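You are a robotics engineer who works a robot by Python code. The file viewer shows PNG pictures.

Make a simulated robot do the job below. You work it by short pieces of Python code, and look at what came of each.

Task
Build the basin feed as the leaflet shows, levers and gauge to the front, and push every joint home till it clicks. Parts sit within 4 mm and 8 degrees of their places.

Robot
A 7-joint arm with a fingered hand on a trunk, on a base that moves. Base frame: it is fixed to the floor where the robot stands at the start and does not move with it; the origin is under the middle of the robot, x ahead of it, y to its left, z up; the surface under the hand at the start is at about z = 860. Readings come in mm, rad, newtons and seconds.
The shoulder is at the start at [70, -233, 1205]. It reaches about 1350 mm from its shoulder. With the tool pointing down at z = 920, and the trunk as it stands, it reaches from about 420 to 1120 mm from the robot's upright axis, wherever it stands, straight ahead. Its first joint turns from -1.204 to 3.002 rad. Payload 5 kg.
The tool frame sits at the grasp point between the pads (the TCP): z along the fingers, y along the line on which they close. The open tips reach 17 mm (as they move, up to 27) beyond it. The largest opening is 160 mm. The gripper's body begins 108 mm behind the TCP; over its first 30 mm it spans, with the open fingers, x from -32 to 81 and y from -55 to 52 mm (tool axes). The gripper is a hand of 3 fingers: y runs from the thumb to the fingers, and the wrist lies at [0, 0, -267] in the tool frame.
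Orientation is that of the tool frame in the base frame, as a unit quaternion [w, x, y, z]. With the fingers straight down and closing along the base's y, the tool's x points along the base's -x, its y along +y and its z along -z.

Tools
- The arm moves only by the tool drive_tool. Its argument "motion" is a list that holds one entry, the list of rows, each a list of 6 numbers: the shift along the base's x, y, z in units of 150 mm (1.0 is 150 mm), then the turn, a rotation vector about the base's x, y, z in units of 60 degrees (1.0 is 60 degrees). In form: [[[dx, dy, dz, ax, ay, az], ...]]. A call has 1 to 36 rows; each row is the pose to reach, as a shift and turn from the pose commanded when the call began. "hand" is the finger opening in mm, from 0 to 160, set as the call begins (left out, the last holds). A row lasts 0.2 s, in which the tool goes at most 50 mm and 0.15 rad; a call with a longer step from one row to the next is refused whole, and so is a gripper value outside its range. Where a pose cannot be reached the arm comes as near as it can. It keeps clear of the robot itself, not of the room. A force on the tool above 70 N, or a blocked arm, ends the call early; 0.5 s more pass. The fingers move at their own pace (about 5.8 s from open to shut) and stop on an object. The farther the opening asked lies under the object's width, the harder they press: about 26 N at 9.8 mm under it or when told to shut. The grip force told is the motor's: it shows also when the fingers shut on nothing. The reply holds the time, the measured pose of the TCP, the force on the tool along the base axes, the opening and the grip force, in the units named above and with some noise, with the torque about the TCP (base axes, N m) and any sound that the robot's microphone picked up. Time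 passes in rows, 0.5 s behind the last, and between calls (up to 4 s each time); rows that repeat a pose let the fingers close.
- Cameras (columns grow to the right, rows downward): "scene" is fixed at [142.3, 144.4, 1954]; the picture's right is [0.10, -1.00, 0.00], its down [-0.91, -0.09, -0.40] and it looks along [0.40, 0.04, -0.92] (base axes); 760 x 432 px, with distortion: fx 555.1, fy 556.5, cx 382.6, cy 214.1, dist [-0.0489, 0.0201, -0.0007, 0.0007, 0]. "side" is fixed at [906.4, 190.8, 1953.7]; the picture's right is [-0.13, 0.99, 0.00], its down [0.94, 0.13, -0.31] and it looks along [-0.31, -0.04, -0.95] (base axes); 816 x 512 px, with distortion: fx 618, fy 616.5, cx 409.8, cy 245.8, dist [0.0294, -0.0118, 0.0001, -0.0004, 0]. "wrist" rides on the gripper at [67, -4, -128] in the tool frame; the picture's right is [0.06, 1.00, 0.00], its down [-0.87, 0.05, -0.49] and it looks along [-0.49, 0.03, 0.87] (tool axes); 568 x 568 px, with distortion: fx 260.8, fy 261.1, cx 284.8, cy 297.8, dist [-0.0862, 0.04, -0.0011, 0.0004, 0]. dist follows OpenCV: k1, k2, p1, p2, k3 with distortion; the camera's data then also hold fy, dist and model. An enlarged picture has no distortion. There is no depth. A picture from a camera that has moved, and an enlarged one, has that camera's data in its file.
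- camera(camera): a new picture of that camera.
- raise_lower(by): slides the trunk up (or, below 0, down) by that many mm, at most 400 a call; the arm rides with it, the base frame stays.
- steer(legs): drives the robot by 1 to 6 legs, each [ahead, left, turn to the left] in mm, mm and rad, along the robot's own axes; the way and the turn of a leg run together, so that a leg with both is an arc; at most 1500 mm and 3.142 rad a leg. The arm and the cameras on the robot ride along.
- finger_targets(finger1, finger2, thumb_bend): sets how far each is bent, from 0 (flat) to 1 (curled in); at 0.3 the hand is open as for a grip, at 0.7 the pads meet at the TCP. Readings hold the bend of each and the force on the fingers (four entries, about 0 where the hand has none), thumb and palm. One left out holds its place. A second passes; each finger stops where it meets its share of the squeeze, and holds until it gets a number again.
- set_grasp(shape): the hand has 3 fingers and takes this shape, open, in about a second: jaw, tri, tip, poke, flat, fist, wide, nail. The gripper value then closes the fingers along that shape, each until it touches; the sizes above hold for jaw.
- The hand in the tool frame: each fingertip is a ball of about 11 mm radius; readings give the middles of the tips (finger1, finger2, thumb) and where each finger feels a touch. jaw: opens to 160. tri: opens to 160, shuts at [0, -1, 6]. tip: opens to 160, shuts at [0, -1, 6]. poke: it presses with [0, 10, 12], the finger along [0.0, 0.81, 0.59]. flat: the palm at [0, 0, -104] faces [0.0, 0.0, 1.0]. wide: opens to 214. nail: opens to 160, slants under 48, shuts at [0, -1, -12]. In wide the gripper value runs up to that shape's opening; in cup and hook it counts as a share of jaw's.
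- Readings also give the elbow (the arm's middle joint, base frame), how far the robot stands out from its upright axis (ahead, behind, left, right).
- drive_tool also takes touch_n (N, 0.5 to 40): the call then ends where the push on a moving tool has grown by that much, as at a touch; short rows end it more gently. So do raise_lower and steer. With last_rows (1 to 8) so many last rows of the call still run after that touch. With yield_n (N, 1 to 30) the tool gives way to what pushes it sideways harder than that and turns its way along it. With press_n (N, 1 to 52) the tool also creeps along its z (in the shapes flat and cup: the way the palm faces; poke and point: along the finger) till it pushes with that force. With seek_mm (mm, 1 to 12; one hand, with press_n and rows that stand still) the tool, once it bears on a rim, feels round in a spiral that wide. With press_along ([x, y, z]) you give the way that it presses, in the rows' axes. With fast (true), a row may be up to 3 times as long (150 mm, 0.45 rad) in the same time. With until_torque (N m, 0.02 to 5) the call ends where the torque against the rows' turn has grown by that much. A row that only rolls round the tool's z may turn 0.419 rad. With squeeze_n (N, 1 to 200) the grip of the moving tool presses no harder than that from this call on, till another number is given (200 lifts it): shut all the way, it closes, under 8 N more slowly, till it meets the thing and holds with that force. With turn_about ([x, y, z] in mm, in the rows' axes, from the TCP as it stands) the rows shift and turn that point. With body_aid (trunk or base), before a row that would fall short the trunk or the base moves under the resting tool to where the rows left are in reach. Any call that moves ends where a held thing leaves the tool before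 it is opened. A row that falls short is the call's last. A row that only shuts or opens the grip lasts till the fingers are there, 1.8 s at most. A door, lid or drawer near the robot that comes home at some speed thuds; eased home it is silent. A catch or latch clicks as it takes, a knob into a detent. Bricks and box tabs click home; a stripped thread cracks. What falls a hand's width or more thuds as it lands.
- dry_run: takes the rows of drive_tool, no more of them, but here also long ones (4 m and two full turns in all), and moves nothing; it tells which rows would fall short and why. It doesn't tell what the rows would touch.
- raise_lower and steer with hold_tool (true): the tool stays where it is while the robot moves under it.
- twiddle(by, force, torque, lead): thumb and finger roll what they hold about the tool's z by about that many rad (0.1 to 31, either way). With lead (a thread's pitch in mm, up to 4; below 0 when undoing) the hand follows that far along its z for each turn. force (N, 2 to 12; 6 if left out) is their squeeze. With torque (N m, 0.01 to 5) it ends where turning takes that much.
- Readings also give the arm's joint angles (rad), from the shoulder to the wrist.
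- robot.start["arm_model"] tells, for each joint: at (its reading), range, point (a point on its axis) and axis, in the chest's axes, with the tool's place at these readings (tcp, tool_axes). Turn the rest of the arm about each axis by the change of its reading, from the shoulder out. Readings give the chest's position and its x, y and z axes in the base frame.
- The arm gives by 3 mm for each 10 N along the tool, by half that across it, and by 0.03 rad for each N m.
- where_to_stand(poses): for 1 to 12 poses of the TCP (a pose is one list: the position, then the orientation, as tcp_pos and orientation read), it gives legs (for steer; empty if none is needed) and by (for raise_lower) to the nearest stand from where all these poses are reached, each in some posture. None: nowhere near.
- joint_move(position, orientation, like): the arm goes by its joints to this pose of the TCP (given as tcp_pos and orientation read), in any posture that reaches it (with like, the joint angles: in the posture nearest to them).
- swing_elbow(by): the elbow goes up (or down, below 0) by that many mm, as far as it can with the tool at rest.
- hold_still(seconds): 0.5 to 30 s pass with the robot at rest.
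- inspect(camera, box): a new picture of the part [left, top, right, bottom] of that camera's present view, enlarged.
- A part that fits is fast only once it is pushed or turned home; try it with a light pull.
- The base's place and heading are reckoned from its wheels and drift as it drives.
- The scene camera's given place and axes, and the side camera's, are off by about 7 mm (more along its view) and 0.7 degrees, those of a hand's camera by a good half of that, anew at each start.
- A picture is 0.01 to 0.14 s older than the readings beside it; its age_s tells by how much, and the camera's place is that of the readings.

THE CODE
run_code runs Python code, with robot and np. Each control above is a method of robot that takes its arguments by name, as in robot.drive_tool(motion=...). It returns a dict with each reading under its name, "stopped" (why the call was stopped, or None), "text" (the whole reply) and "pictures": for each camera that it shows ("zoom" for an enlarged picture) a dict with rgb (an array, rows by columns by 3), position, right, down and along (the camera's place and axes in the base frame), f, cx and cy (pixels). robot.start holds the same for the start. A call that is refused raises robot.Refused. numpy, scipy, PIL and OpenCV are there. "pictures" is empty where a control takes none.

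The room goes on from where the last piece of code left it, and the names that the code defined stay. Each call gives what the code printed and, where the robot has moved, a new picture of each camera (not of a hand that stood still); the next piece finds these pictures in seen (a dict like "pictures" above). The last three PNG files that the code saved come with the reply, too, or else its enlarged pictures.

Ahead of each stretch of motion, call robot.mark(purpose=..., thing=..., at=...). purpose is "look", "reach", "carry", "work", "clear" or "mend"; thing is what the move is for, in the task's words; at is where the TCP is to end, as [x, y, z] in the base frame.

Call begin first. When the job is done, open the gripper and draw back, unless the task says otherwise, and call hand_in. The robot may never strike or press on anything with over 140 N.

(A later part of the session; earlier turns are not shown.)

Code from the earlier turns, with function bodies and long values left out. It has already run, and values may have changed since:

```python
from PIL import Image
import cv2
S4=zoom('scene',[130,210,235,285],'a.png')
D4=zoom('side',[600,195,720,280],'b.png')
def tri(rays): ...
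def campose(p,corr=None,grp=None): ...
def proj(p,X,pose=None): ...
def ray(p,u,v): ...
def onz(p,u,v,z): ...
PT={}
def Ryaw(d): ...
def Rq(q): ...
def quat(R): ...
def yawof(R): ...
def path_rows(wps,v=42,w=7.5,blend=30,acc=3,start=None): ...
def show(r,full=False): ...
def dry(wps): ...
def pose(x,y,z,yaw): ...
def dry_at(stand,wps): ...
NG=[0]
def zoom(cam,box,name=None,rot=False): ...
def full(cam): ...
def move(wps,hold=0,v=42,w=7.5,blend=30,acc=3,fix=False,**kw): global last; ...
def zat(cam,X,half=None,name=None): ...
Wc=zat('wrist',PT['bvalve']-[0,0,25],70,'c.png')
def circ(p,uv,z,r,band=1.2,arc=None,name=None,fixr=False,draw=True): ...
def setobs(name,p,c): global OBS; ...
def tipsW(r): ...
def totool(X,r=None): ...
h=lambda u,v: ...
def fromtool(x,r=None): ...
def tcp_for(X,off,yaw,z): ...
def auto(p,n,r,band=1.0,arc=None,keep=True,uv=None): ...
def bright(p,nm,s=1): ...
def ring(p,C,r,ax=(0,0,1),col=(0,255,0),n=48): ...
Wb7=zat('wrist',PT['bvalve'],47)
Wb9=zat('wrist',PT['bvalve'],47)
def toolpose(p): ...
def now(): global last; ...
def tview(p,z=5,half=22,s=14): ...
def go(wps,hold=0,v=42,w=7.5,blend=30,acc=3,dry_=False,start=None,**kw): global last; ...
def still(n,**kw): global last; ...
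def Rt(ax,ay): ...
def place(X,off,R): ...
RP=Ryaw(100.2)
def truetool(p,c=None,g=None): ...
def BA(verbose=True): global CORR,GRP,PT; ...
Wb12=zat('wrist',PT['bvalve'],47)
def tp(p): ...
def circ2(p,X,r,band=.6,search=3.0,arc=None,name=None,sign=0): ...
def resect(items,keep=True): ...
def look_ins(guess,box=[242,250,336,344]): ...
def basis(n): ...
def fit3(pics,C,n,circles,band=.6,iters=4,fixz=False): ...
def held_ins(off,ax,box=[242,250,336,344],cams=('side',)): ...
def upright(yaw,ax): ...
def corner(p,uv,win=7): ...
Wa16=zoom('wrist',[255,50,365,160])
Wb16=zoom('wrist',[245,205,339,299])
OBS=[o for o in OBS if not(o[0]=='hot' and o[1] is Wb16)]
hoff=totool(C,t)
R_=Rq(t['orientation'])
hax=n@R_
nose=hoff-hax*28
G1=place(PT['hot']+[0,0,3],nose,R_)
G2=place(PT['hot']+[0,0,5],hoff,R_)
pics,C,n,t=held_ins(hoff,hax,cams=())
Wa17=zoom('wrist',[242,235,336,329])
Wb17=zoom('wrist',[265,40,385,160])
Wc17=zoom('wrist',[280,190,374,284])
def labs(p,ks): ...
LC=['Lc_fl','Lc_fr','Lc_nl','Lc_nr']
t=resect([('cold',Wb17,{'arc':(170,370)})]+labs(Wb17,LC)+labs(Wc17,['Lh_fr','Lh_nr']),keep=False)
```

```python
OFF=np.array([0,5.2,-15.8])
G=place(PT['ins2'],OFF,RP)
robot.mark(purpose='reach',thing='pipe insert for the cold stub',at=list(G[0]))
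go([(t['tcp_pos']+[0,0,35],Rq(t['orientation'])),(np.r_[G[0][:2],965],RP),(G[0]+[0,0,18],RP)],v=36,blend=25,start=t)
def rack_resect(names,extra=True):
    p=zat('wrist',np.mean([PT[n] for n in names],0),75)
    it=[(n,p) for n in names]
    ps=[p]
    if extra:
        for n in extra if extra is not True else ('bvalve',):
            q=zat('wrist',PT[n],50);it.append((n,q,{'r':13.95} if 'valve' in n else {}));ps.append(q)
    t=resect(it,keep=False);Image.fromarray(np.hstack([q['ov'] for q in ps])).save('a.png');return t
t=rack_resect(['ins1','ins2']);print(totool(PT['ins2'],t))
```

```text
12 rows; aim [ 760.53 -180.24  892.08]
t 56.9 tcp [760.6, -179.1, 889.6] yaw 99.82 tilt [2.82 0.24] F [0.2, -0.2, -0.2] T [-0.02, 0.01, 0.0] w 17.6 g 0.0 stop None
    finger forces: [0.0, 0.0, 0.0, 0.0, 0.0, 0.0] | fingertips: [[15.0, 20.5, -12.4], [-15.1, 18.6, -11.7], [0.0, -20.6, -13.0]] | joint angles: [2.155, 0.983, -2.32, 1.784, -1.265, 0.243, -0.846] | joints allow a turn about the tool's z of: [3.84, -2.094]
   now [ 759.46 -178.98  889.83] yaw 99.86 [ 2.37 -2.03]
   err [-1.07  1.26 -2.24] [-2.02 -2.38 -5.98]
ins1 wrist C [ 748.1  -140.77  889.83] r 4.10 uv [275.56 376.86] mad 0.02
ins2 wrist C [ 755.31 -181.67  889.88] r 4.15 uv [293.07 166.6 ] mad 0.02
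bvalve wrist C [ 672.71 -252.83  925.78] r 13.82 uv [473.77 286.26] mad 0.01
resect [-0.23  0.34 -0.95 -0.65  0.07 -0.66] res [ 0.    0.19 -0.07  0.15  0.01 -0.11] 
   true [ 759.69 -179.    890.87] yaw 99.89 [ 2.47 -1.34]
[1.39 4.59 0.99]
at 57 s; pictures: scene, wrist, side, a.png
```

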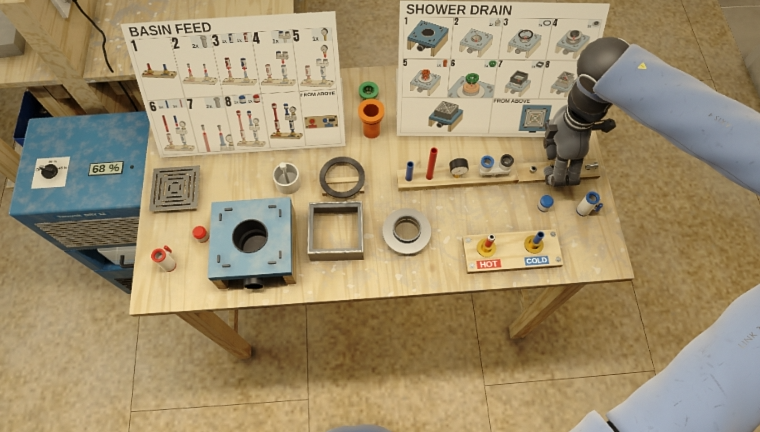

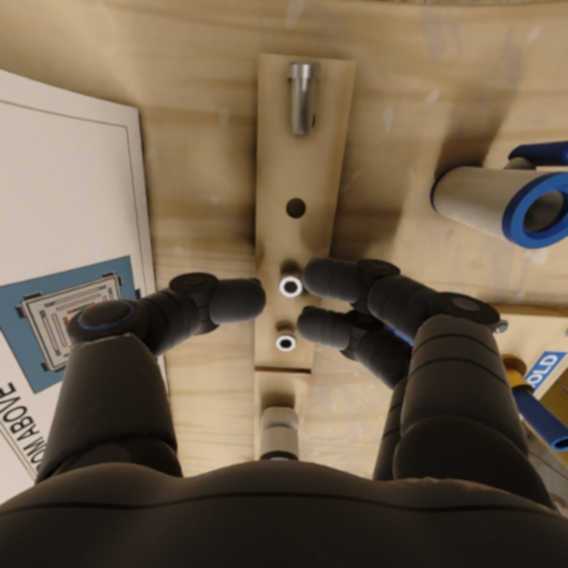

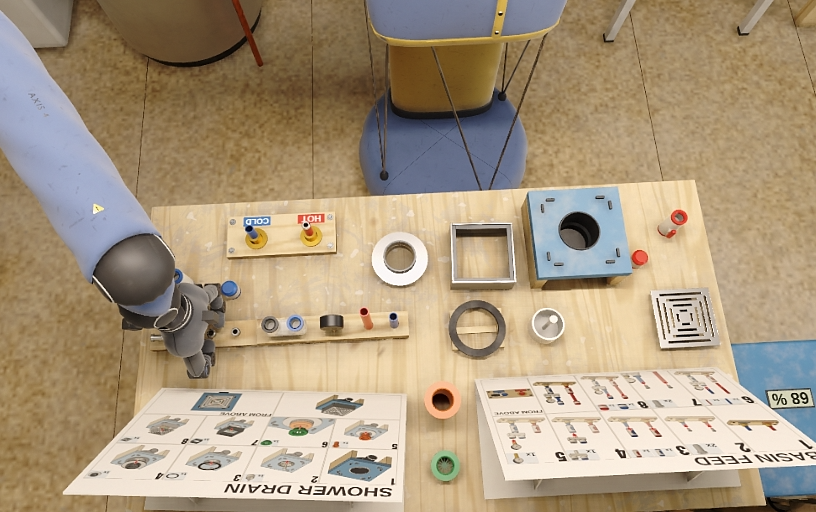

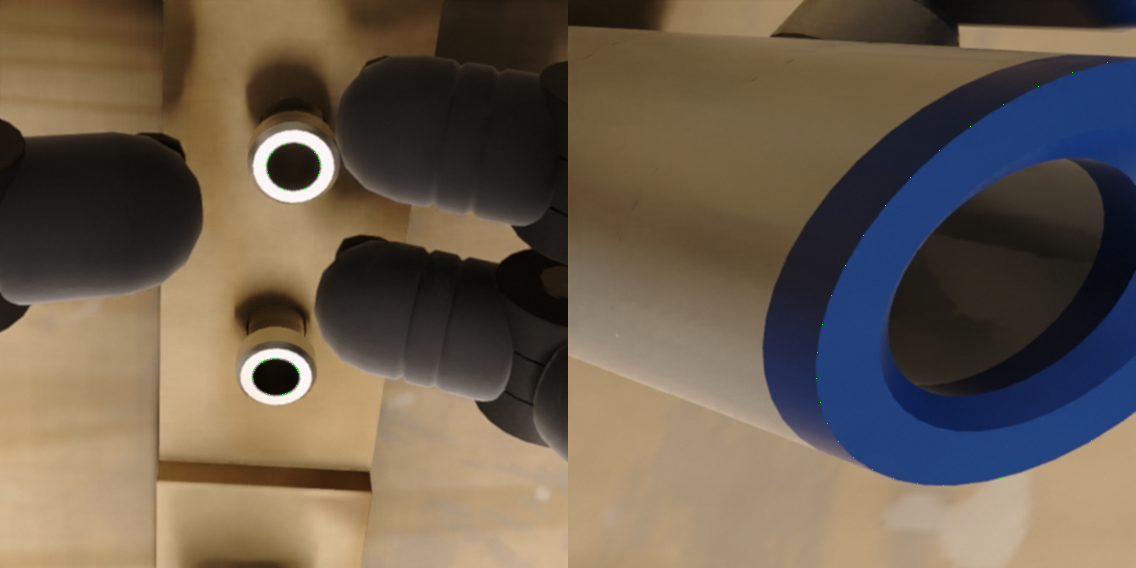

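```python
Wfall=zoom('wrist',[255,50,349,144])
G=place(PT['ins2'],OFF,Rq(t['orientation']))
go([G],v=6,acc=2,start=t,touch_n=4)
t=rack_resect(['ins1','ins2'],extra=False);e=totool(PT['ins2'],t);print(e)
if np.abs(e-OFF)[:2].max()<1.5 and abs(e[2]-OFF[2])<1.5:
    go([place(PT['ins2'],OFF,Rq(t['orientation']))],v=5,acc=1,hold=4,start=t,hand=0,squeeze_n=7)
    pics,C,n,t=held_ins([0.05,5.55,-16.2],[0,.05,-1]);bright(pics[0],'a.png');bright(pics[1],'b.png')
```

```text
5 rows; aim [ 760.57 -180.29  874.09]
t 58.3 tcp [760.6, -183.3, 874.5] yaw 99.82 tilt [5.64 0.48] F [0.2, 0.3, 0.3] T [-0.01, -0.03, 0.02] w 17.6 g 0.1 stop None
    finger forces: [0.2, 0.6, 0.1, 0.1, 0.0, 0.0] | fingertips: [[14.8, 18.7, -12.3], [-15.1, 18.6, -11.7], [0.0, -20.6, -13.0]] | touch: [-, [-15.2, 19.3, -1.6], -] | joint angles: [2.131, 0.988, -2.32, 1.778, -1.248, 0.225, -0.85] | joints allow a turn about the tool's z of: [3.84, -2.094]
   now [ 761.17 -181.96  874.82] yaw 100.00 [ 5.25 -0.02]
   err [ 0.6  -1.67  0.73] [ 1.31 -2.77  1.83]
ins1 wrist C [ 747.44 -139.67  889.83] r 4.16 uv [278.4  383.86] mad 0.02
ins2 wrist C [ 754.8  -180.93  889.88] r 4.21 uv [298.53 167.91] mad 0.02
resect [-0.49 -0.28 -0.04  0.15 -0.38  0.14] res [-0.15  0.04  0.06 -0.09] 
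   true [ 761.77 -182.11  874.71] yaw 99.98 [ 5.54 -0.11]
[ -2.02   6.02 -15.2 ]
at 58 s; pictures: scene, wrist, side, a.png
```

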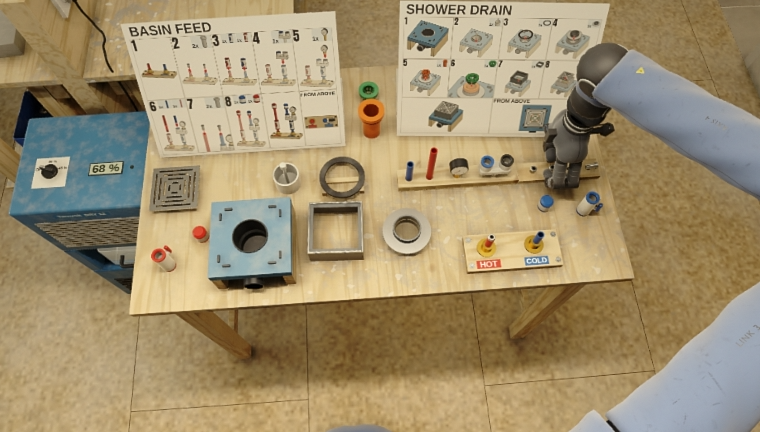

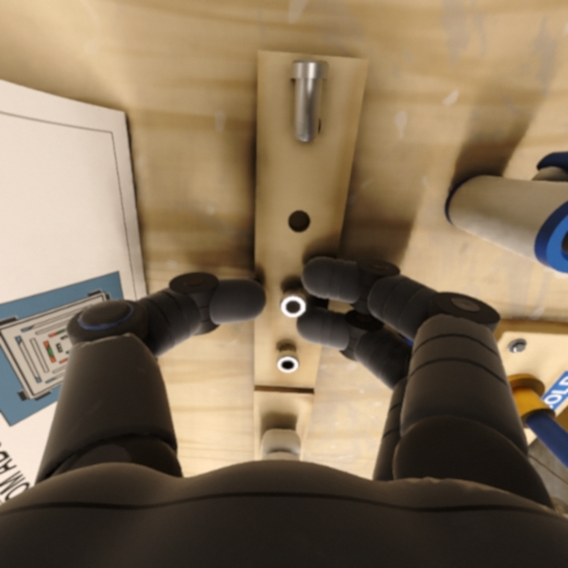

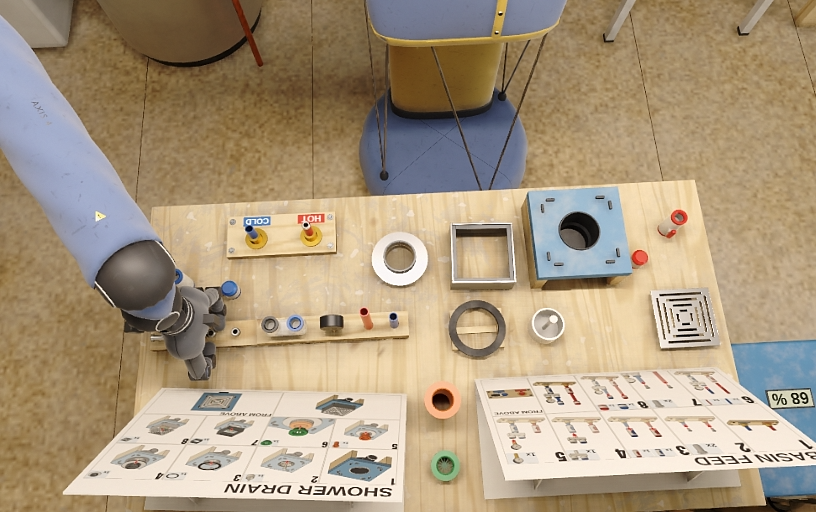

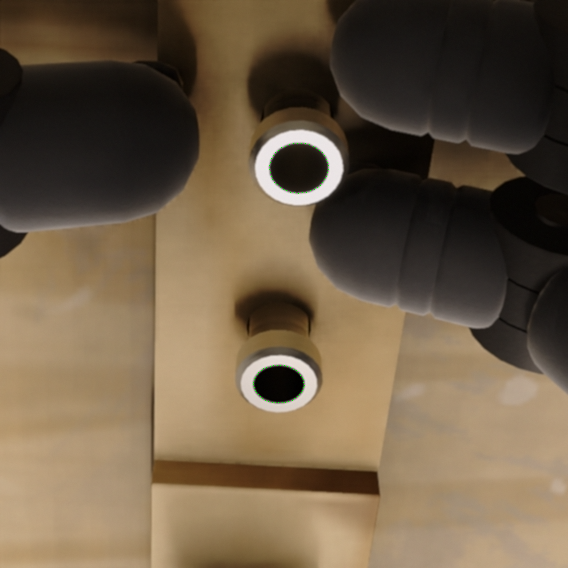

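```python
G=place(PT['ins2'],[-.4,5.3,-15.3],Rq(t['orientation']))
go([G],v=5,acc=1,hold=4,start=t,hand=0,squeeze_n=7)
pics,C,n,t=held_ins([0.05,5.55,-16.0],[0,.05,-1]);bright(pics[0],'a.png');bright(pics[1],'b.png')
```

```text
5 rows; aim [ 760.78 -180.64  874.61]
t 59.8 tcp [759.6, -182.0, 874.4] yaw 99.82 tilt [5.64 0.48] F [0.6, 0.0, -0.4] T [-0.01, 0.01, -0.02] w 2.2 g 7.0 stop None
    mean force: [-0.33, 0.1, 0.69] | finger forces: [2.5, 2.5, 0.0, 0.0, 3.2, 0.0] | fingertips: [[14.8, 9.4, -12.6], [-14.5, 8.9, -13.7], [-0.1, -13.5, -14.6]] | touch: [[7.3, 7.3, -12.8], [-7.2, 6.8, -12.9], [-0.6, -2.3, -14.3]] | joint angles: [2.131, 0.988, -2.318, 1.782, -1.248, 0.223, -0.846] | joints allow a turn about the tool's z of: [3.84, -2.094]
   now [ 760.02 -179.35  874.08] yaw 99.95 [ 4.43 -0.88]
   err [-0.77  1.28 -0.53] [-0.77  1.11 -0.52]
None wrist C [ 755.09 -179.98  890.05] r 4.27 uv [297.25 329.41] mad 0.03
fit3 C [ 755.08 -179.98  890.06] axis [-3.08 -1.41 99.94] tilt 1.9 dr [0.02 0.07] mad 0.018
   in tool [ -0.21   4.91 -16.  ] [  1.02   2.85 -99.95]
at 60 s; pictures: scene, wrist, side, a.png, b.png
```

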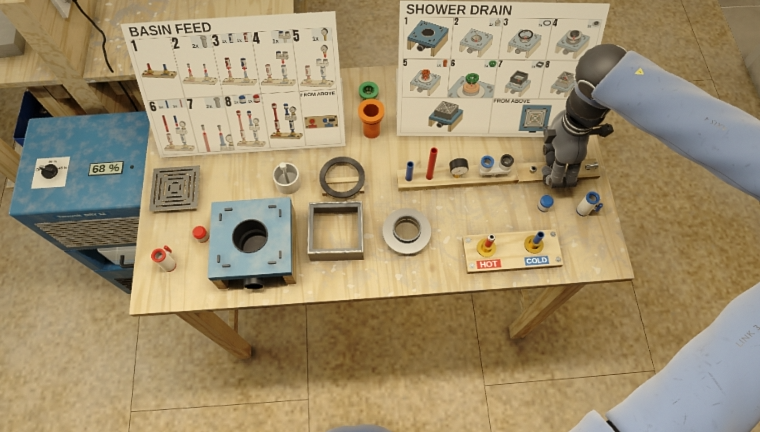

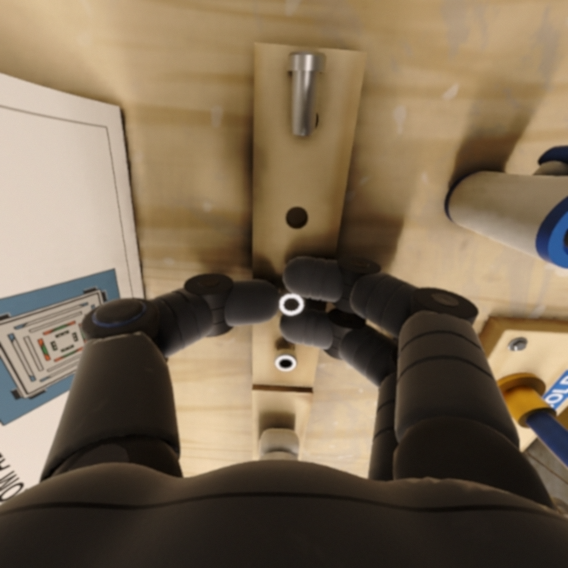

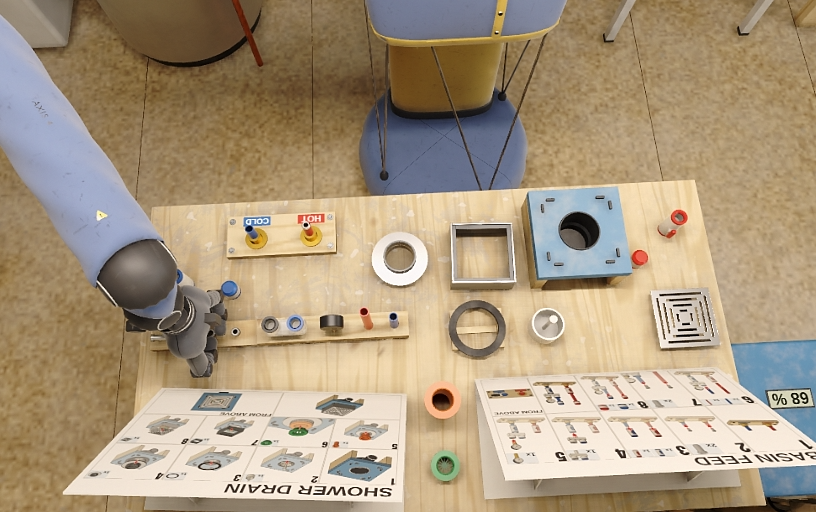

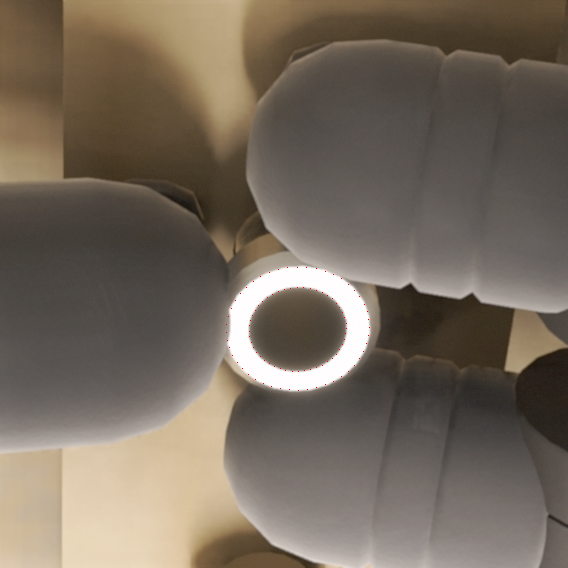

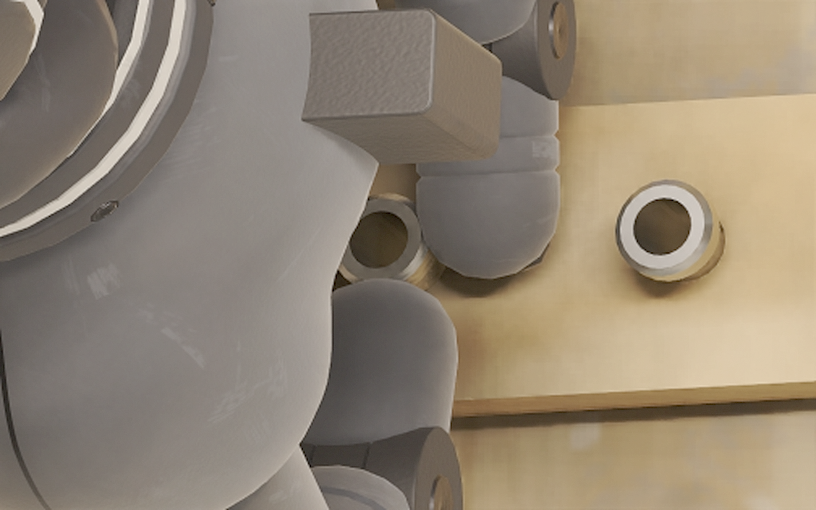

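```python
hoff=totool(C,t);hax=n@Rq(t['orientation'])
RU=upright(100.2,hax)
G=place(PT['cold']+[0,0,28+8],hoff,RU)
robot.mark(purpose='carry',thing='pipe insert into the cold stub',at=list(G[0]-[0,0,20]))
p=t['tcp_pos']
go([(p+[0,0,40],Rq(t['orientation'])),(np.r_[p[:2]+[-60,15],955],RU),(G[0],RU)],v=8.5,blend=20,start=t)
pics,C,n,t=held_ins(hoff,hax,cams=());bright(pics[0],'a.png')
```

```text
31 rows; aim [ 578.14 -139.84  954.91]
t 66.3 tcp [576.9, -143.3, 955.5] yaw 100.46 tilt [-31.46 -12.81] F [0.6, -0.2, 0.2] T [-0.01, 0.0, -0.01] w 1.1 g 7.0 stop None
    finger forces: [3.2, 3.3, 0.0, 0.0, 4.1, 0.0] | fingertips: [[15.0, 8.5, -13.1], [-14.5, 8.9, -13.7], [0.4, -12.0, -14.5]] | touch: [[6.6, 7.1, -12.7], [-7.8, 7.0, -13.5], [0.0, -2.3, -14.3]] | joint angles: [2.351, 1.122, -2.271, 2.227, -1.428, 0.279, -0.569] | joints allow a turn about the tool's z of: [3.491, -2.443]
   now [ 578.05 -140.92  954.34] yaw 100.44 [-31.5 -14.4]
   err [-0.1  -1.08 -0.58] [0.83 5.3  4.2 ]
None wrist C [ 573.43 -141.54  970.49] r 4.26 uv [300.82 328.48] mad 0.02
fit3 C [ 573.42 -141.54  970.49] axis [-1.87  0.09 99.98] tilt 1.1 dr [0.02 0.06] mad 0.013
   in tool [ -0.1    5.2  -15.99] [  0.42   5.18 -99.86]
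at 66 s; pictures: scene, wrist, side, a.png
```

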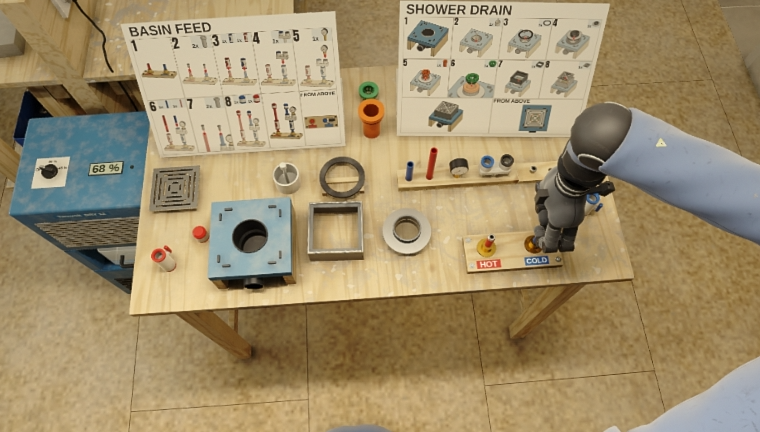

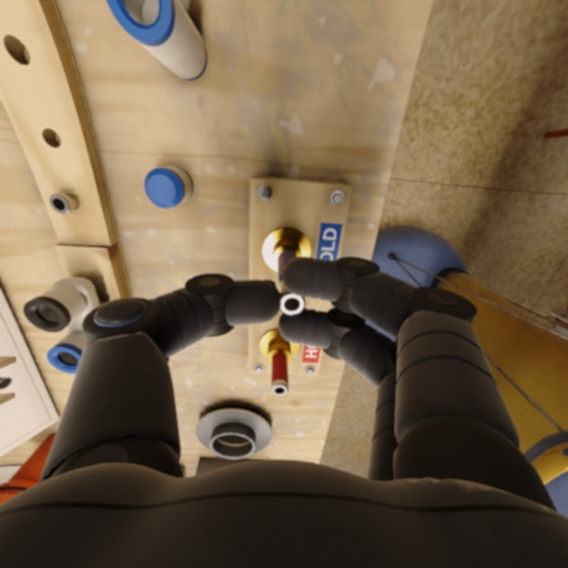

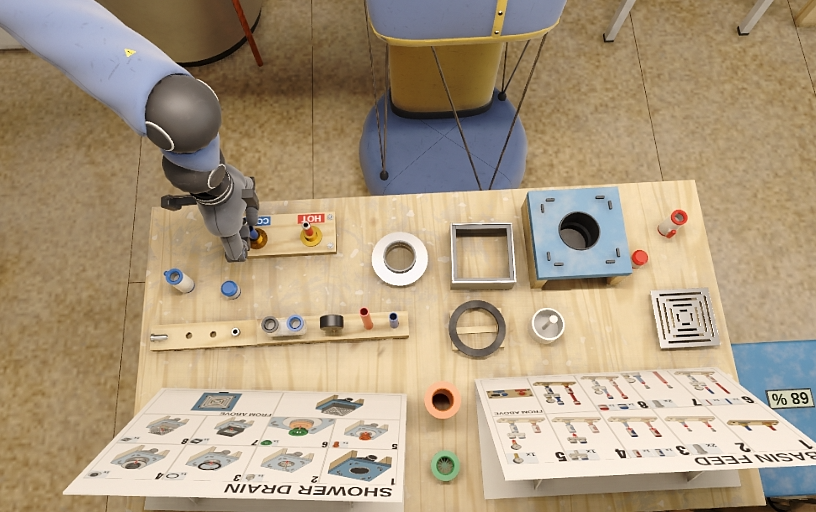

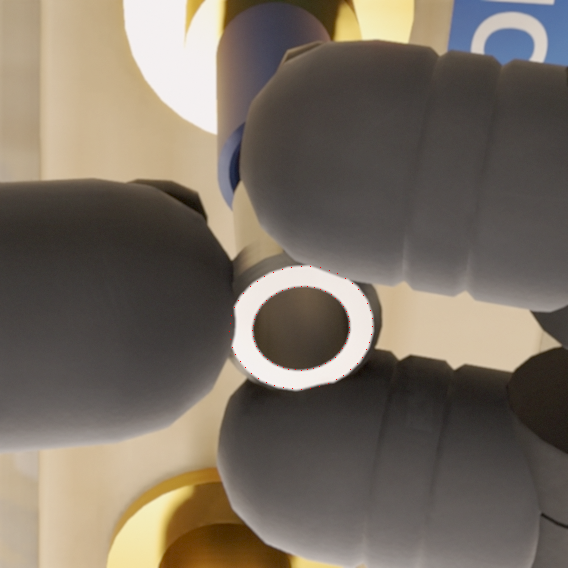

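```python
def multi(circs,corners=(),keep=False,name='a.png'):
    it=[];ps=[]
    for c in circs:
        n,ex=(c,{}) if isinstance(c,str) else c
        q=zat('wrist',PT[n],50);it.append((n,q,ex));ps.append(q)
    for ks in corners:
        q=zat('wrist',np.mean([PT[k] for k in ks],0),50 if len(ks)<3 else 65);it+=labs(q,ks);ps.append(q)
    t=resect(it,keep=keep)
    for n,q,_ in it: ring(q,PT[n],.6,col=(255,0,255),n=12)
    Image.fromarray(np.hstack([cv2.resize(q['ov'],(400,400),interpolation=cv2.INTER_AREA) for q in ps])).save(name);return t
t=multi(['bcap','ins1','tee_k'],[['Lc_fr','Lc_nr'],['Lh_fl','Lh_nl']],keep=True)
pics,C,n,t=held_ins(hoff,hax,cams=());print(C-n*28-PT['cold'])
ring(pics[0],PT['cold'],7.5);ring(pics[0],C-n*24.5,5.15,n);bright(pics[0],'b.png')
```

```text
bcap wrist C [ 672.11 -167.45  891.39] r 9.98 uv [295.12 290.26] mad 0.01
ins1 wrist C [ 746.68 -139.44  889.83] r 4.25 uv [287.38 289.62] mad 0.02
tee_k wrist C [734.64 -71.69 935.51] r 9.92 uv [250.82 286.24] mad 0.02
resect [-0.92 -0.34 -1.11 -1.21  0.7   1.5 ] res [-0.14  0.68 -0.95 -0.91  1.75 -0.54 -0.1  -0.26 -0.43 -0.23  0.02  1.25  0.41  0.88] 
   true [ 579.02 -141.38  955.19] yaw 100.39 [-33.09 -13.56]
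None wrist C [ 574.43 -142.    971.35] r 4.26 uv [300.82 328.48] mad 0.02
fit3 C [ 574.42 -142.    971.35] axis [-1.77  0.05 99.98] tilt 1.0 dr [0.02 0.06] mad 0.012
   in tool [ -0.1    5.2  -15.99] [  0.37   5.23 -99.86]
[ 1.22 -1.75  8.31]
at 66 s; pictures: a.png, b.png
```

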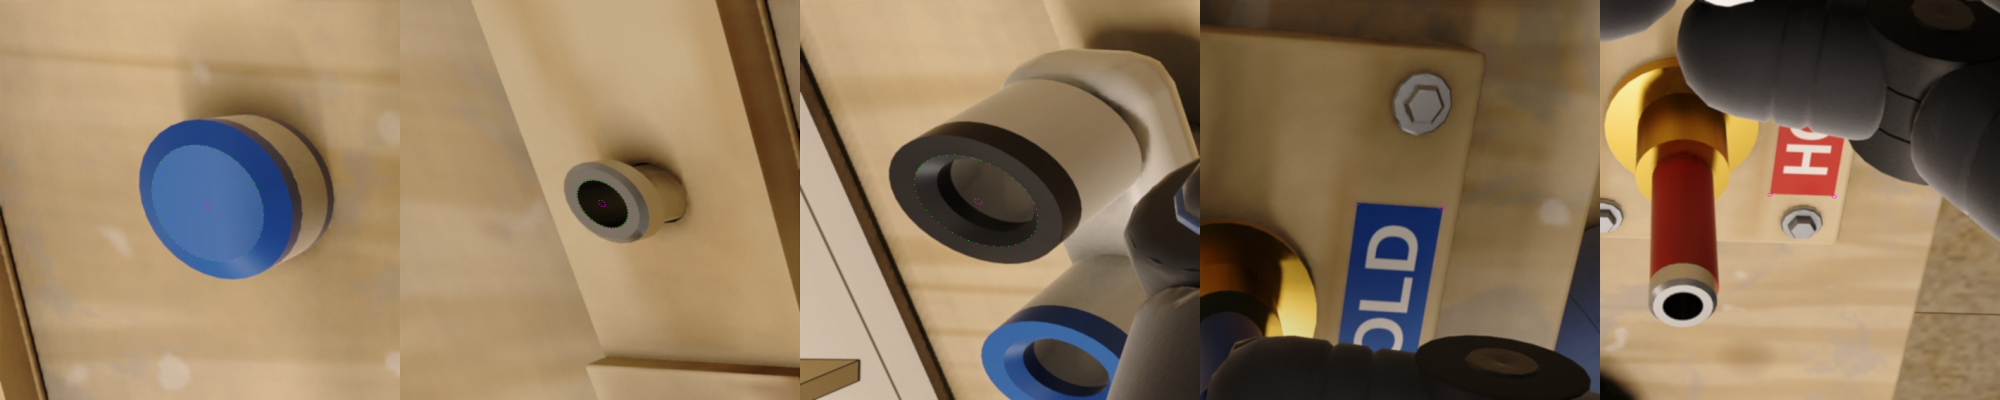

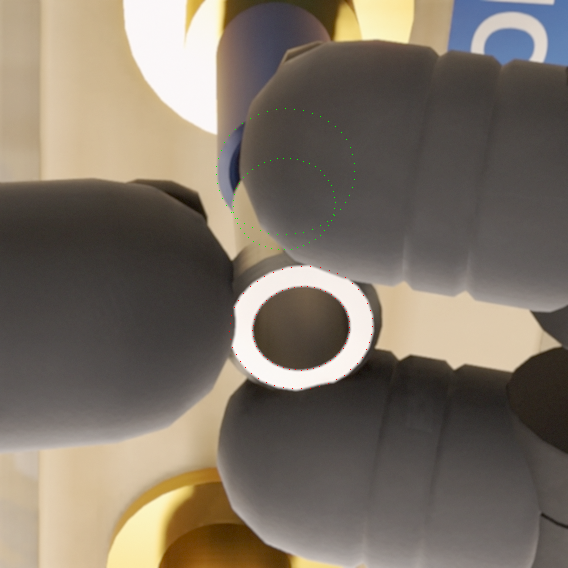

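```python
def nudge(t,d,R=None,**kw):
    kw.setdefault('v',3);kw.setdefault('acc',1)
    return go([(t['tcp_pos']+np.array(d,float),Rq(t['orientation']) if R is None else R)],start=t,**kw)
hoff=totool(C,t);hax=n@Rq(t['orientation'])
e=C-n*28-PT['cold']
nudge(t,[-.65*e[0],-.6*e[1],-(e[2]-2.5)])
t=multi(['bcap','ins1','tee_k'],[['Lc_fr','Lc_nr'],['Lh_fl','Lh_nl']])
pics,C,n,t=held_ins(hoff,hax,cams=());e=C-n*28-PT['cold'];print('offset',e)
if np.hypot(*e[:2])<1.1:
    nudge(t,[-.5*e[0],-.5*e[1],-(e[2]+12.5)],touch_n=3)
    pics,C,n,t=held_ins(hoff,hax,cams=());e=C-n*28-PT['cold'];print('offset',e)
bright(pics[0],'b.png')
```

```text
3 rows; aim [ 578.23 -140.33  949.38]
t 67.1 tcp [577.2, -139.2, 949.2] yaw 100.39 tilt [-34.06 -15.88] F [-0.2, -0.5, -0.1] T [0.01, 0.01, -0.01] w 1.1 g 7.0 stop None
    finger forces: [3.2, 3.3, 0.0, 0.0, 4.2, 0.0] | fingertips: [[15.0, 8.5, -13.1], [-14.5, 8.9, -13.7], [0.4, -12.0, -14.5]] | touch: [[7.3, 7.4, -13.2], [-6.5, 6.3, -13.3], [-0.6, -2.2, -14.5]] | joint angles: [2.34, 1.119, -2.271, 2.227, -1.421, 0.272, -0.564] | joints allow a turn about the tool's z of: [3.491, -2.443]
   now [ 578.64 -139.34  951.38] yaw 100.38 [-32.18 -13.93]
   err [0.4  0.98 2.  ] [-0.38 -0.92 -0.16]
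bcap wrist C [ 673.87 -167.07  891.39] r 10.03 uv [281.28 292.17] mad 0.02
ins1 wrist C [ 748.94 -138.92  889.83] r 4.27 uv [270.05 288.38] mad 0.02
tee_k wrist C [737.12 -70.51 935.51] r 10.01 uv [214.72 289.61] mad 0.02
resect [ 0.06 -0.67 -0.23 -0.87  2.6   1.56] res [-0.03  0.83 -1.06 -1.    1.91 -0.57 -0.09 -0.24 -0.5  -0.27  0.12  1.11  0.41  0.84] 
   true [ 578.33 -140.02  951.32] yaw 100.37 [-35.33 -13.82]
None wrist C [ 573.77 -140.64  967.5 ] r 4.25 uv [300.84 328.52] mad 0.02
fit3 C [ 573.76 -140.63  967.5 ] axis [-1.53  0.13 99.99] tilt 0.9 dr [0.01 0.06] mad 0.012
   in tool [ -0.1    5.2  -15.99] [  0.32   5.21 -99.86]
offset [ 0.49 -0.41  4.46]
7 rows; aim [ 578.08 -139.81  934.37]
t 69.0 tcp [576.5, -139.8, 932.2] yaw 100.39 tilt [-25.35 -17.93] F [1.2, -0.3, 0.0] T [0.01, 0.02, -0.01] w 1.1 g 7.4 stop None
    finger forces: [3.5, 3.0, 0.0, 0.1, 4.1, 0.0] | fingertips: [[15.0, 8.5, -13.1], [-14.5, 8.9, -13.7], [0.4, -12.0, -14.5]] | touch: [[7.1, 6.5, -13.0], [-7.5, 7.3, -12.5], [0.1, -1.4, -13.9]] | joint angles: [2.309, 1.119, -2.274, 2.238, -1.401, 0.232, -0.552] | joints allow a turn about the tool's z of: [3.491, -2.443]
   now [ 576.41 -138.4   932.11] yaw 100.36 [-24.75 -19.04]
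   err [-1.68  1.41 -2.25] [ -5.23 -10.59  -0.11]
None wrist C [ 571.67 -138.94  948.24] r 4.22 uv [300.91 328.49] mad 0.04
fit3 C [ 571.66 -138.93  948.24] axis [-3.39  1.6  99.93] tilt 2.1 dr [0.   0.06] mad 0.016
   in tool [ -0.1    5.21 -15.99] [ -0.76   5.82 -99.83]
offset [ -1.09   0.88 -14.78]
at 69 s; pictures: scene, wrist, side, a.png, b.png
```

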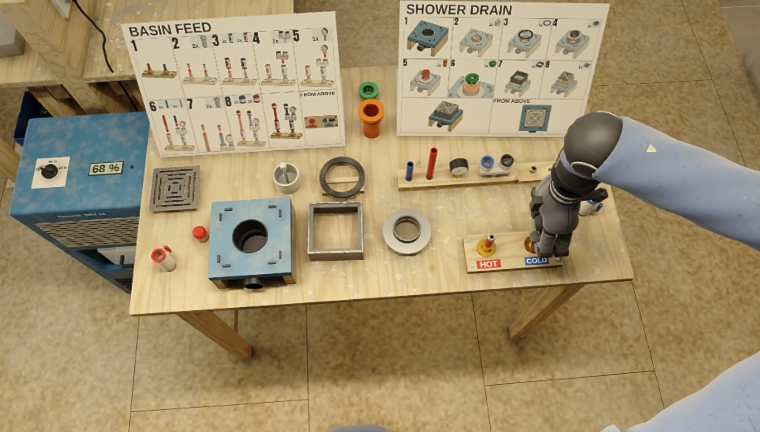

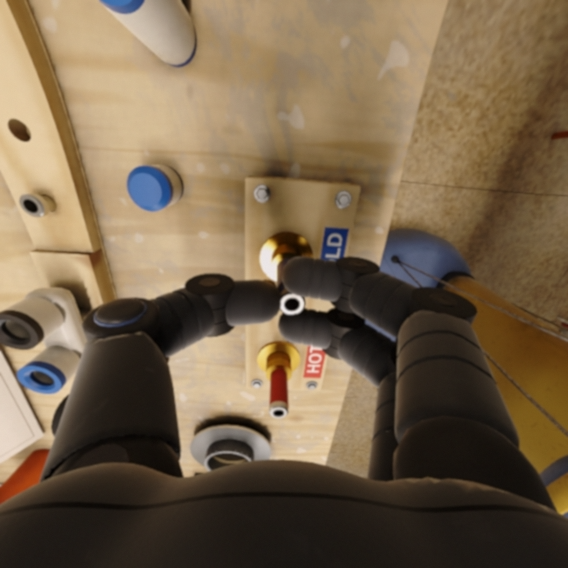

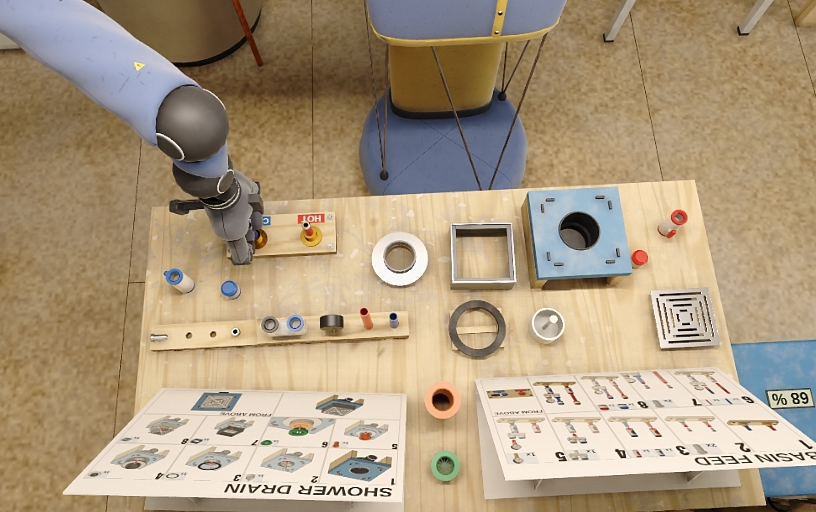

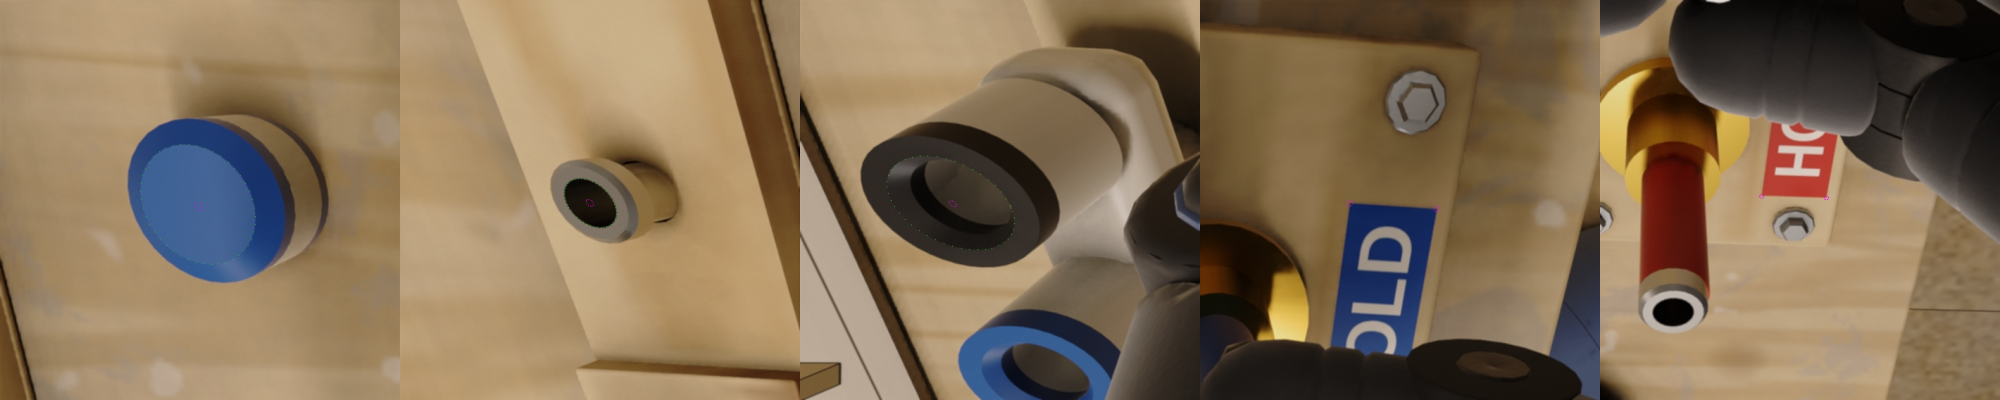

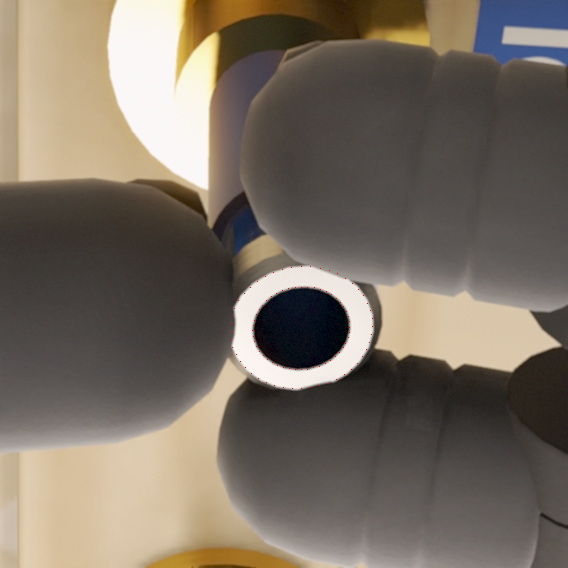

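```python
Lb,e=tri([ray(Wc,198,180),ray(Wb7,126,174),ray(Wb9,361,60),ray(Wb12,372,55)]);d=Lb-PT['bvalve'];ab=np.degrees(np.arctan2(d[1],d[0]));print('blue lever',d,ab,np.round(e,2))
Lr,e=tri([ray(S4,283,213),ray(D4,492,220)]);d=Lr-PT['rvalve'];ar=np.degrees(np.arctan2(d[1],d[0]));print('red lever',d,ar)
d=PT['cold']-PT['hot'];YB=np.degrees(np.arctan2(d[1],d[0]))+90;d=PT['bolt2']-PT['bolt1'];print(YB,np.degrees(np.arctan2(d[1],d[0]))+90)
robot.mark(purpose='clear',thing='pipe insert in the cold stub',at=list(t['tcp_pos']+[0,0,60]))
still(1,hand=17)
bright(zoom('wrist',[242,235,336,329]),'a.png')
t=now();nudge(t,[0,0,62],v=28,acc=2)
r=robot.set_grasp(shape='jaw');last=r;NG[0]+=1
VOFF=np.array([-.2,1.8,-14.])
Rv=Ryaw(ar+180)
G=place(PT['rvalve'],VOFF,Rv)
robot.mark(purpose='reach',thing='red valve',at=list(G[0]))
wp=[([545,60,1045],Ryaw(118)),(np.r_[G[0][:2],1030],Rv),(G[0]+[0,0,55],Rv)]
go(wp,v=38,blend=70,dry_=True)
```

```text
blue lever [ -6.97 -21.9  -14.25] -107.65408963129424 [[-0.14  0.21  0.04]
 [ 0.13  0.21 -0.03]
 [ 0.46  0.11 -0.32]
 [-0.46 -0.53  0.32]]
red lever [ 22.95  -3.8  -16.09] -9.391817494529924
10.090216397436748 10.025512142107615
t 70.0 tcp [576.6, -139.8, 932.7] yaw 100.39 tilt [-25.35 -17.93] F [-0.2, 0.1, -0.2] T [-0.01, -0.04, 0.01] w 16.6 g 0.0 stop None
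    mean force: [-0.04, -0.15, -0.12] | finger forces: [0.0, 0.0, 0.0, 0.0, 0.1, 0.0] | fingertips: [[15.2, 19.7, -11.9], [-15.2, 18.7, -12.2], [-0.3, -21.3, -12.9]] | joint angles: [2.311, 1.119, -2.274, 2.238, -1.403, 0.232, -0.552] | joints allow a turn about the tool's z of: [3.491, -2.443]
   now [ 576.48 -138.4   932.5 ] yaw 100.36 [-24.2  -19.09]
   now [ 576.48 -138.4   932.5 ] yaw 100.36 [-24.2  -19.09]
4 rows; aim [ 576.48 -138.4   994.5 ]
t 71.2 tcp [577.4, -139.6, 994.5] yaw 100.39 tilt [-23.82 -19.21] F [0.3, 0.3, 0.5] T [0.01, -0.01, -0.02] w 16.7 g 0.0 stop None
    finger forces: [0.1, 0.1, 0.0, 0.0, 0.1, 0.0] | fingertips: [[15.2, 19.7, -11.9], [-15.2, 18.7, -12.2], [-0.3, -21.3, -12.9]] | joint angles: [2.423, 1.103, -2.267, 2.225, -1.463, 0.34, -0.569] | joints allow a turn about the tool's z of: [3.491, -2.443]
   now [ 577.27 -139.41  994.02] yaw 100.37 [-22.54 -19.89]
   err [ 0.79 -1.01 -0.48] [-0.79 -1.65  0.35]
24 every row is in reach
fingertips at the last pose, as now bent (base frame): [[457.0, 521.0, 960.0], [428.0, 527.0, 960.0], [471.0, 700.0, 961.0]]
at 72 s; pictures: scene, wrist, side, a.png
```

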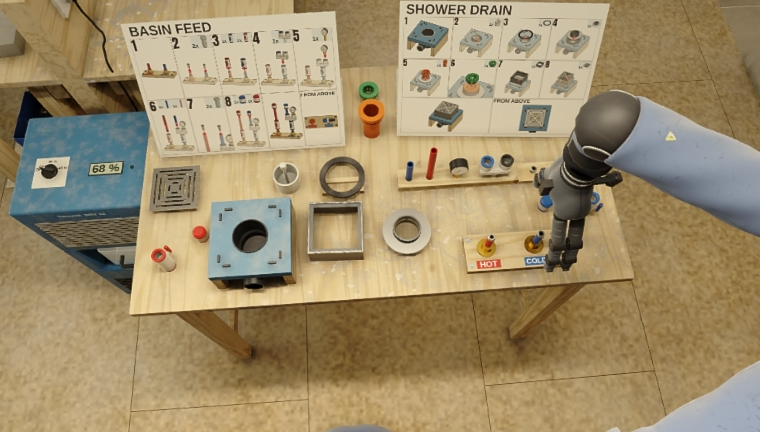

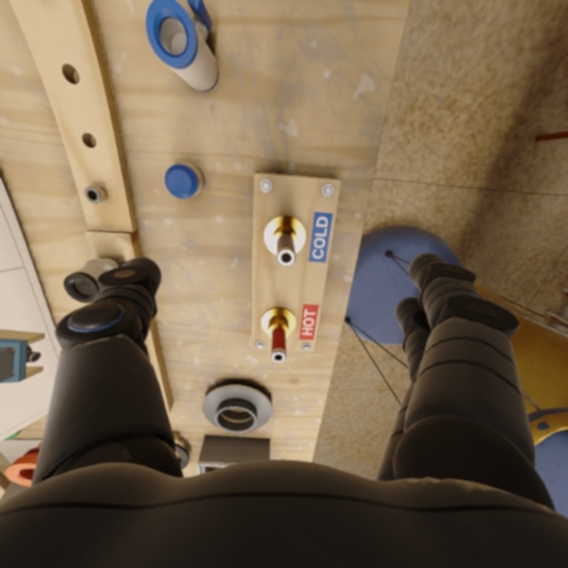

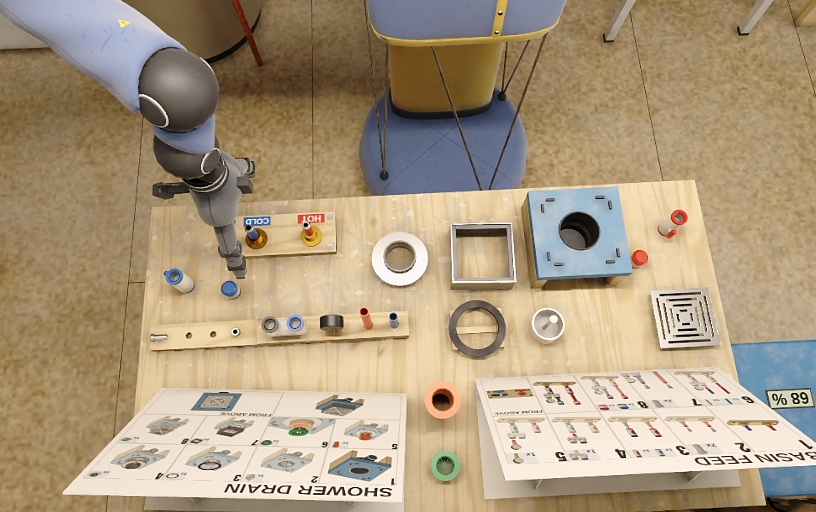

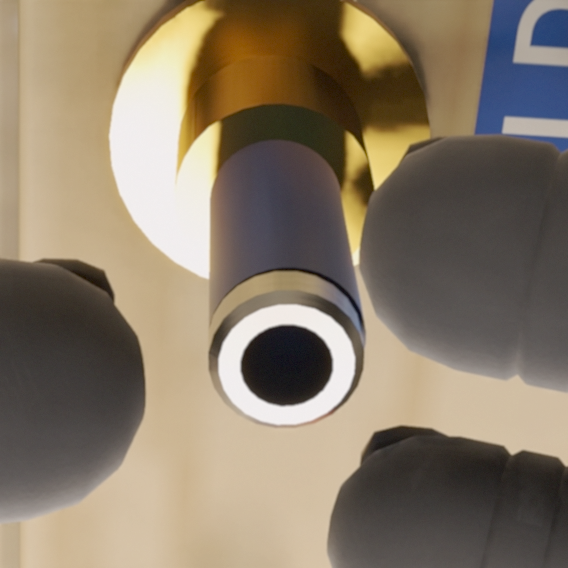

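```python
PT['insH']=PT['hot']+[0,0,5];PT['insC']=PT['cold']+[0,0,5]
LH=['Lh_fl','Lh_fr','Lh_nl','Lh_nr']
t=multi(['bcap','ins1','bvalve','insH','insC'],[LC,LH],keep=True)
for cam in ('side','scene'):
    q=zat(cam,(PT['hot']+PT['cold'])/2,30)
    for n_ in ('insH','insC'): setobs(n_,q,circ2(q,PT[n_],4.25,.5,1.5,name=n_)[2])
BA(['hot','cold','insH','insC','rvalve','bvalve','rcap','bcap'])
G=place(PT['rvalve'],VOFF,Rv)
wp=[([545,60,1045],Ryaw(118)),(np.r_[G[0][:2],1030],Rv),(G[0]+[0,0,55],Rv)]
go(wp,v=38,blend=70,start=t,hand=42,squeeze_n=200)
Wv=zat('wrist',PT['rvalve']-[0,0,15],75,'a.png');Dv=zat('side',PT['rvalve'],30,'b.png')
```

```text
bcap wrist C [ 672.65 -167.88  891.39] r 9.98 uv [294.81 289.56] mad 0.01
ins1 wrist C [ 747.41 -139.87  889.83] r 4.23 uv [287.11 283.85] mad 0.02
bvalve wrist C [ 671.05 -252.88  925.78] r 9.92 uv [291.23 190.51] mad 0.01
insH wrist C [556.35 -42.73 940.04] r 4.14 uv [286.58 275.84] mad 0.02
insC wrist C [ 573.48 -140.23  940.04] r 4.21 uv [284.85 285.11] mad 0.02
resect [-0.52 -0.12 -1.07 -1.97  1.22 -0.61] res [ 0.21  0.06  0.6  -2.17 -1.99  0.38  0.97  0.51  0.65 -1.38 -0.19  0.23 -0.08  0.17  0.17  0.33 -0.06 -0.2  -0.53  0.43 -0.42 -0.01 -0.09  0.47 -0.08  0.  ] 
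   true [ 577.53 -139.78  994.89] yaw 100.43 [-25.2  -19.07]
insH side C [556.61 -41.81 940.04] r 4.31 uv [646.41 237.4 ] mad 0.02
insC side C [ 573.93 -139.93  940.04] r 4.34 uv [161.54 261.59] mad 0.02
insH scene C [556.55 -41.73 940.04] r 4.27 uv [204.84 222.22] mad 0.03
insC scene C [ 573.92 -139.88  940.04] r 4.30 uv [560.06 198.11] mad 0.03
rms 0.3939134314284675 {'scene': array([ 2.86,  5.13, -4.02,  0.09,  6.46, -5.67]), 'side': array([-5.14, -2.59,  0.81,  2.34,  1.98, 10.98]), 'wrist': array([ 1.28, -0.4 , -6.81, -1.74, -2.51, -5.57])}
  big bcap scene None [1.81 0.07]
  big bc_fl wrist 0 [-1.81 -0.7 ]
  big rackc scene None [ 0.61 -2.03]
{0: array([-4.01,  2.07,  1.54,  3.89, -3.7 ,  3.01]), 1: array([ 0.18,  0.14,  0.29,  3.06, -0.83, -2.76]), 2: array([ 0.59, -0.52,  0.39, -1.82, -1.05,  0.31]), 4: array([-0.13, -0.09, -0.09, -1.26, -0.28, -0.55]), 7: array([ 0.06, -0.08, -1.04,  0.24,  1.06, -1.12]), 8: array([ 0.21, -0.21,  0.41,  0.13, -0.05,  0.35]), 9: array([-0.54,  0.35, -0.07, -0.44, -0.56,  0.22]), 13: array([ 0.65, -1.08, -0.36, -0.97,  0.04,  0.28]), 14: array([-0.2 , -0.12,  0.46,  0.1 , -0.22, -0.34]), 15: array([-0.05,  0.08,  0.46,  0.25, -0.07, -0.  ]), 17: array([0.62, 0.21, 0.25, 0.91, 0.47, 1.33]), 23: array([-0.57, -0.16, -0.78, -0.12, -0.47,  0.53]), 28: array([-0.66,  0.32, -0.69,  0.24,  1.67,  0.21])}
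bcap [ 673.11 -167.77  891.45]
bvalve [ 671.76 -253.06  925.64]
cold [ 573.59 -140.24  934.8 ]
hot [556.06 -41.74 934.81]
insC [ 573.76 -139.89  939.78]
insH [556.46 -41.72 939.78]
rcap [526.92 555.11 891.55]
rvalve [456.39 610.1  925.61]
25 rows; aim [456.88 611.84 966.61]
t 78.2 tcp [456.2, 613.0, 966.3] yaw 170.48 tilt [-2.16 -1.83] F [-0.9, -0.8, -0.2] T [0.0, 0.01, 0.02] w 41.7 g 0.0 stop None
    finger forces: [0.0, 0.0, 0.0, 0.0, 0.0, 0.0] | fingertips: [[14.5, 31.1, 5.8], [-14.9, 31.4, 5.8], [-0.3, -32.4, 5.3]] | joint angles: [2.162, -0.241, -1.925, 1.66, -1.016, 0.525, -0.853] | joints allow a turn about the tool's z of: [4.014, -1.222]
   now [457.53 614.83 966.11] yaw 170.53 [-2.08 -3.72]
   err [ 0.65  2.99 -0.5 ] [-3.72  2.08 -1.4 ]
at 78 s; pictures: scene, wrist, side, a.png, b.png
```

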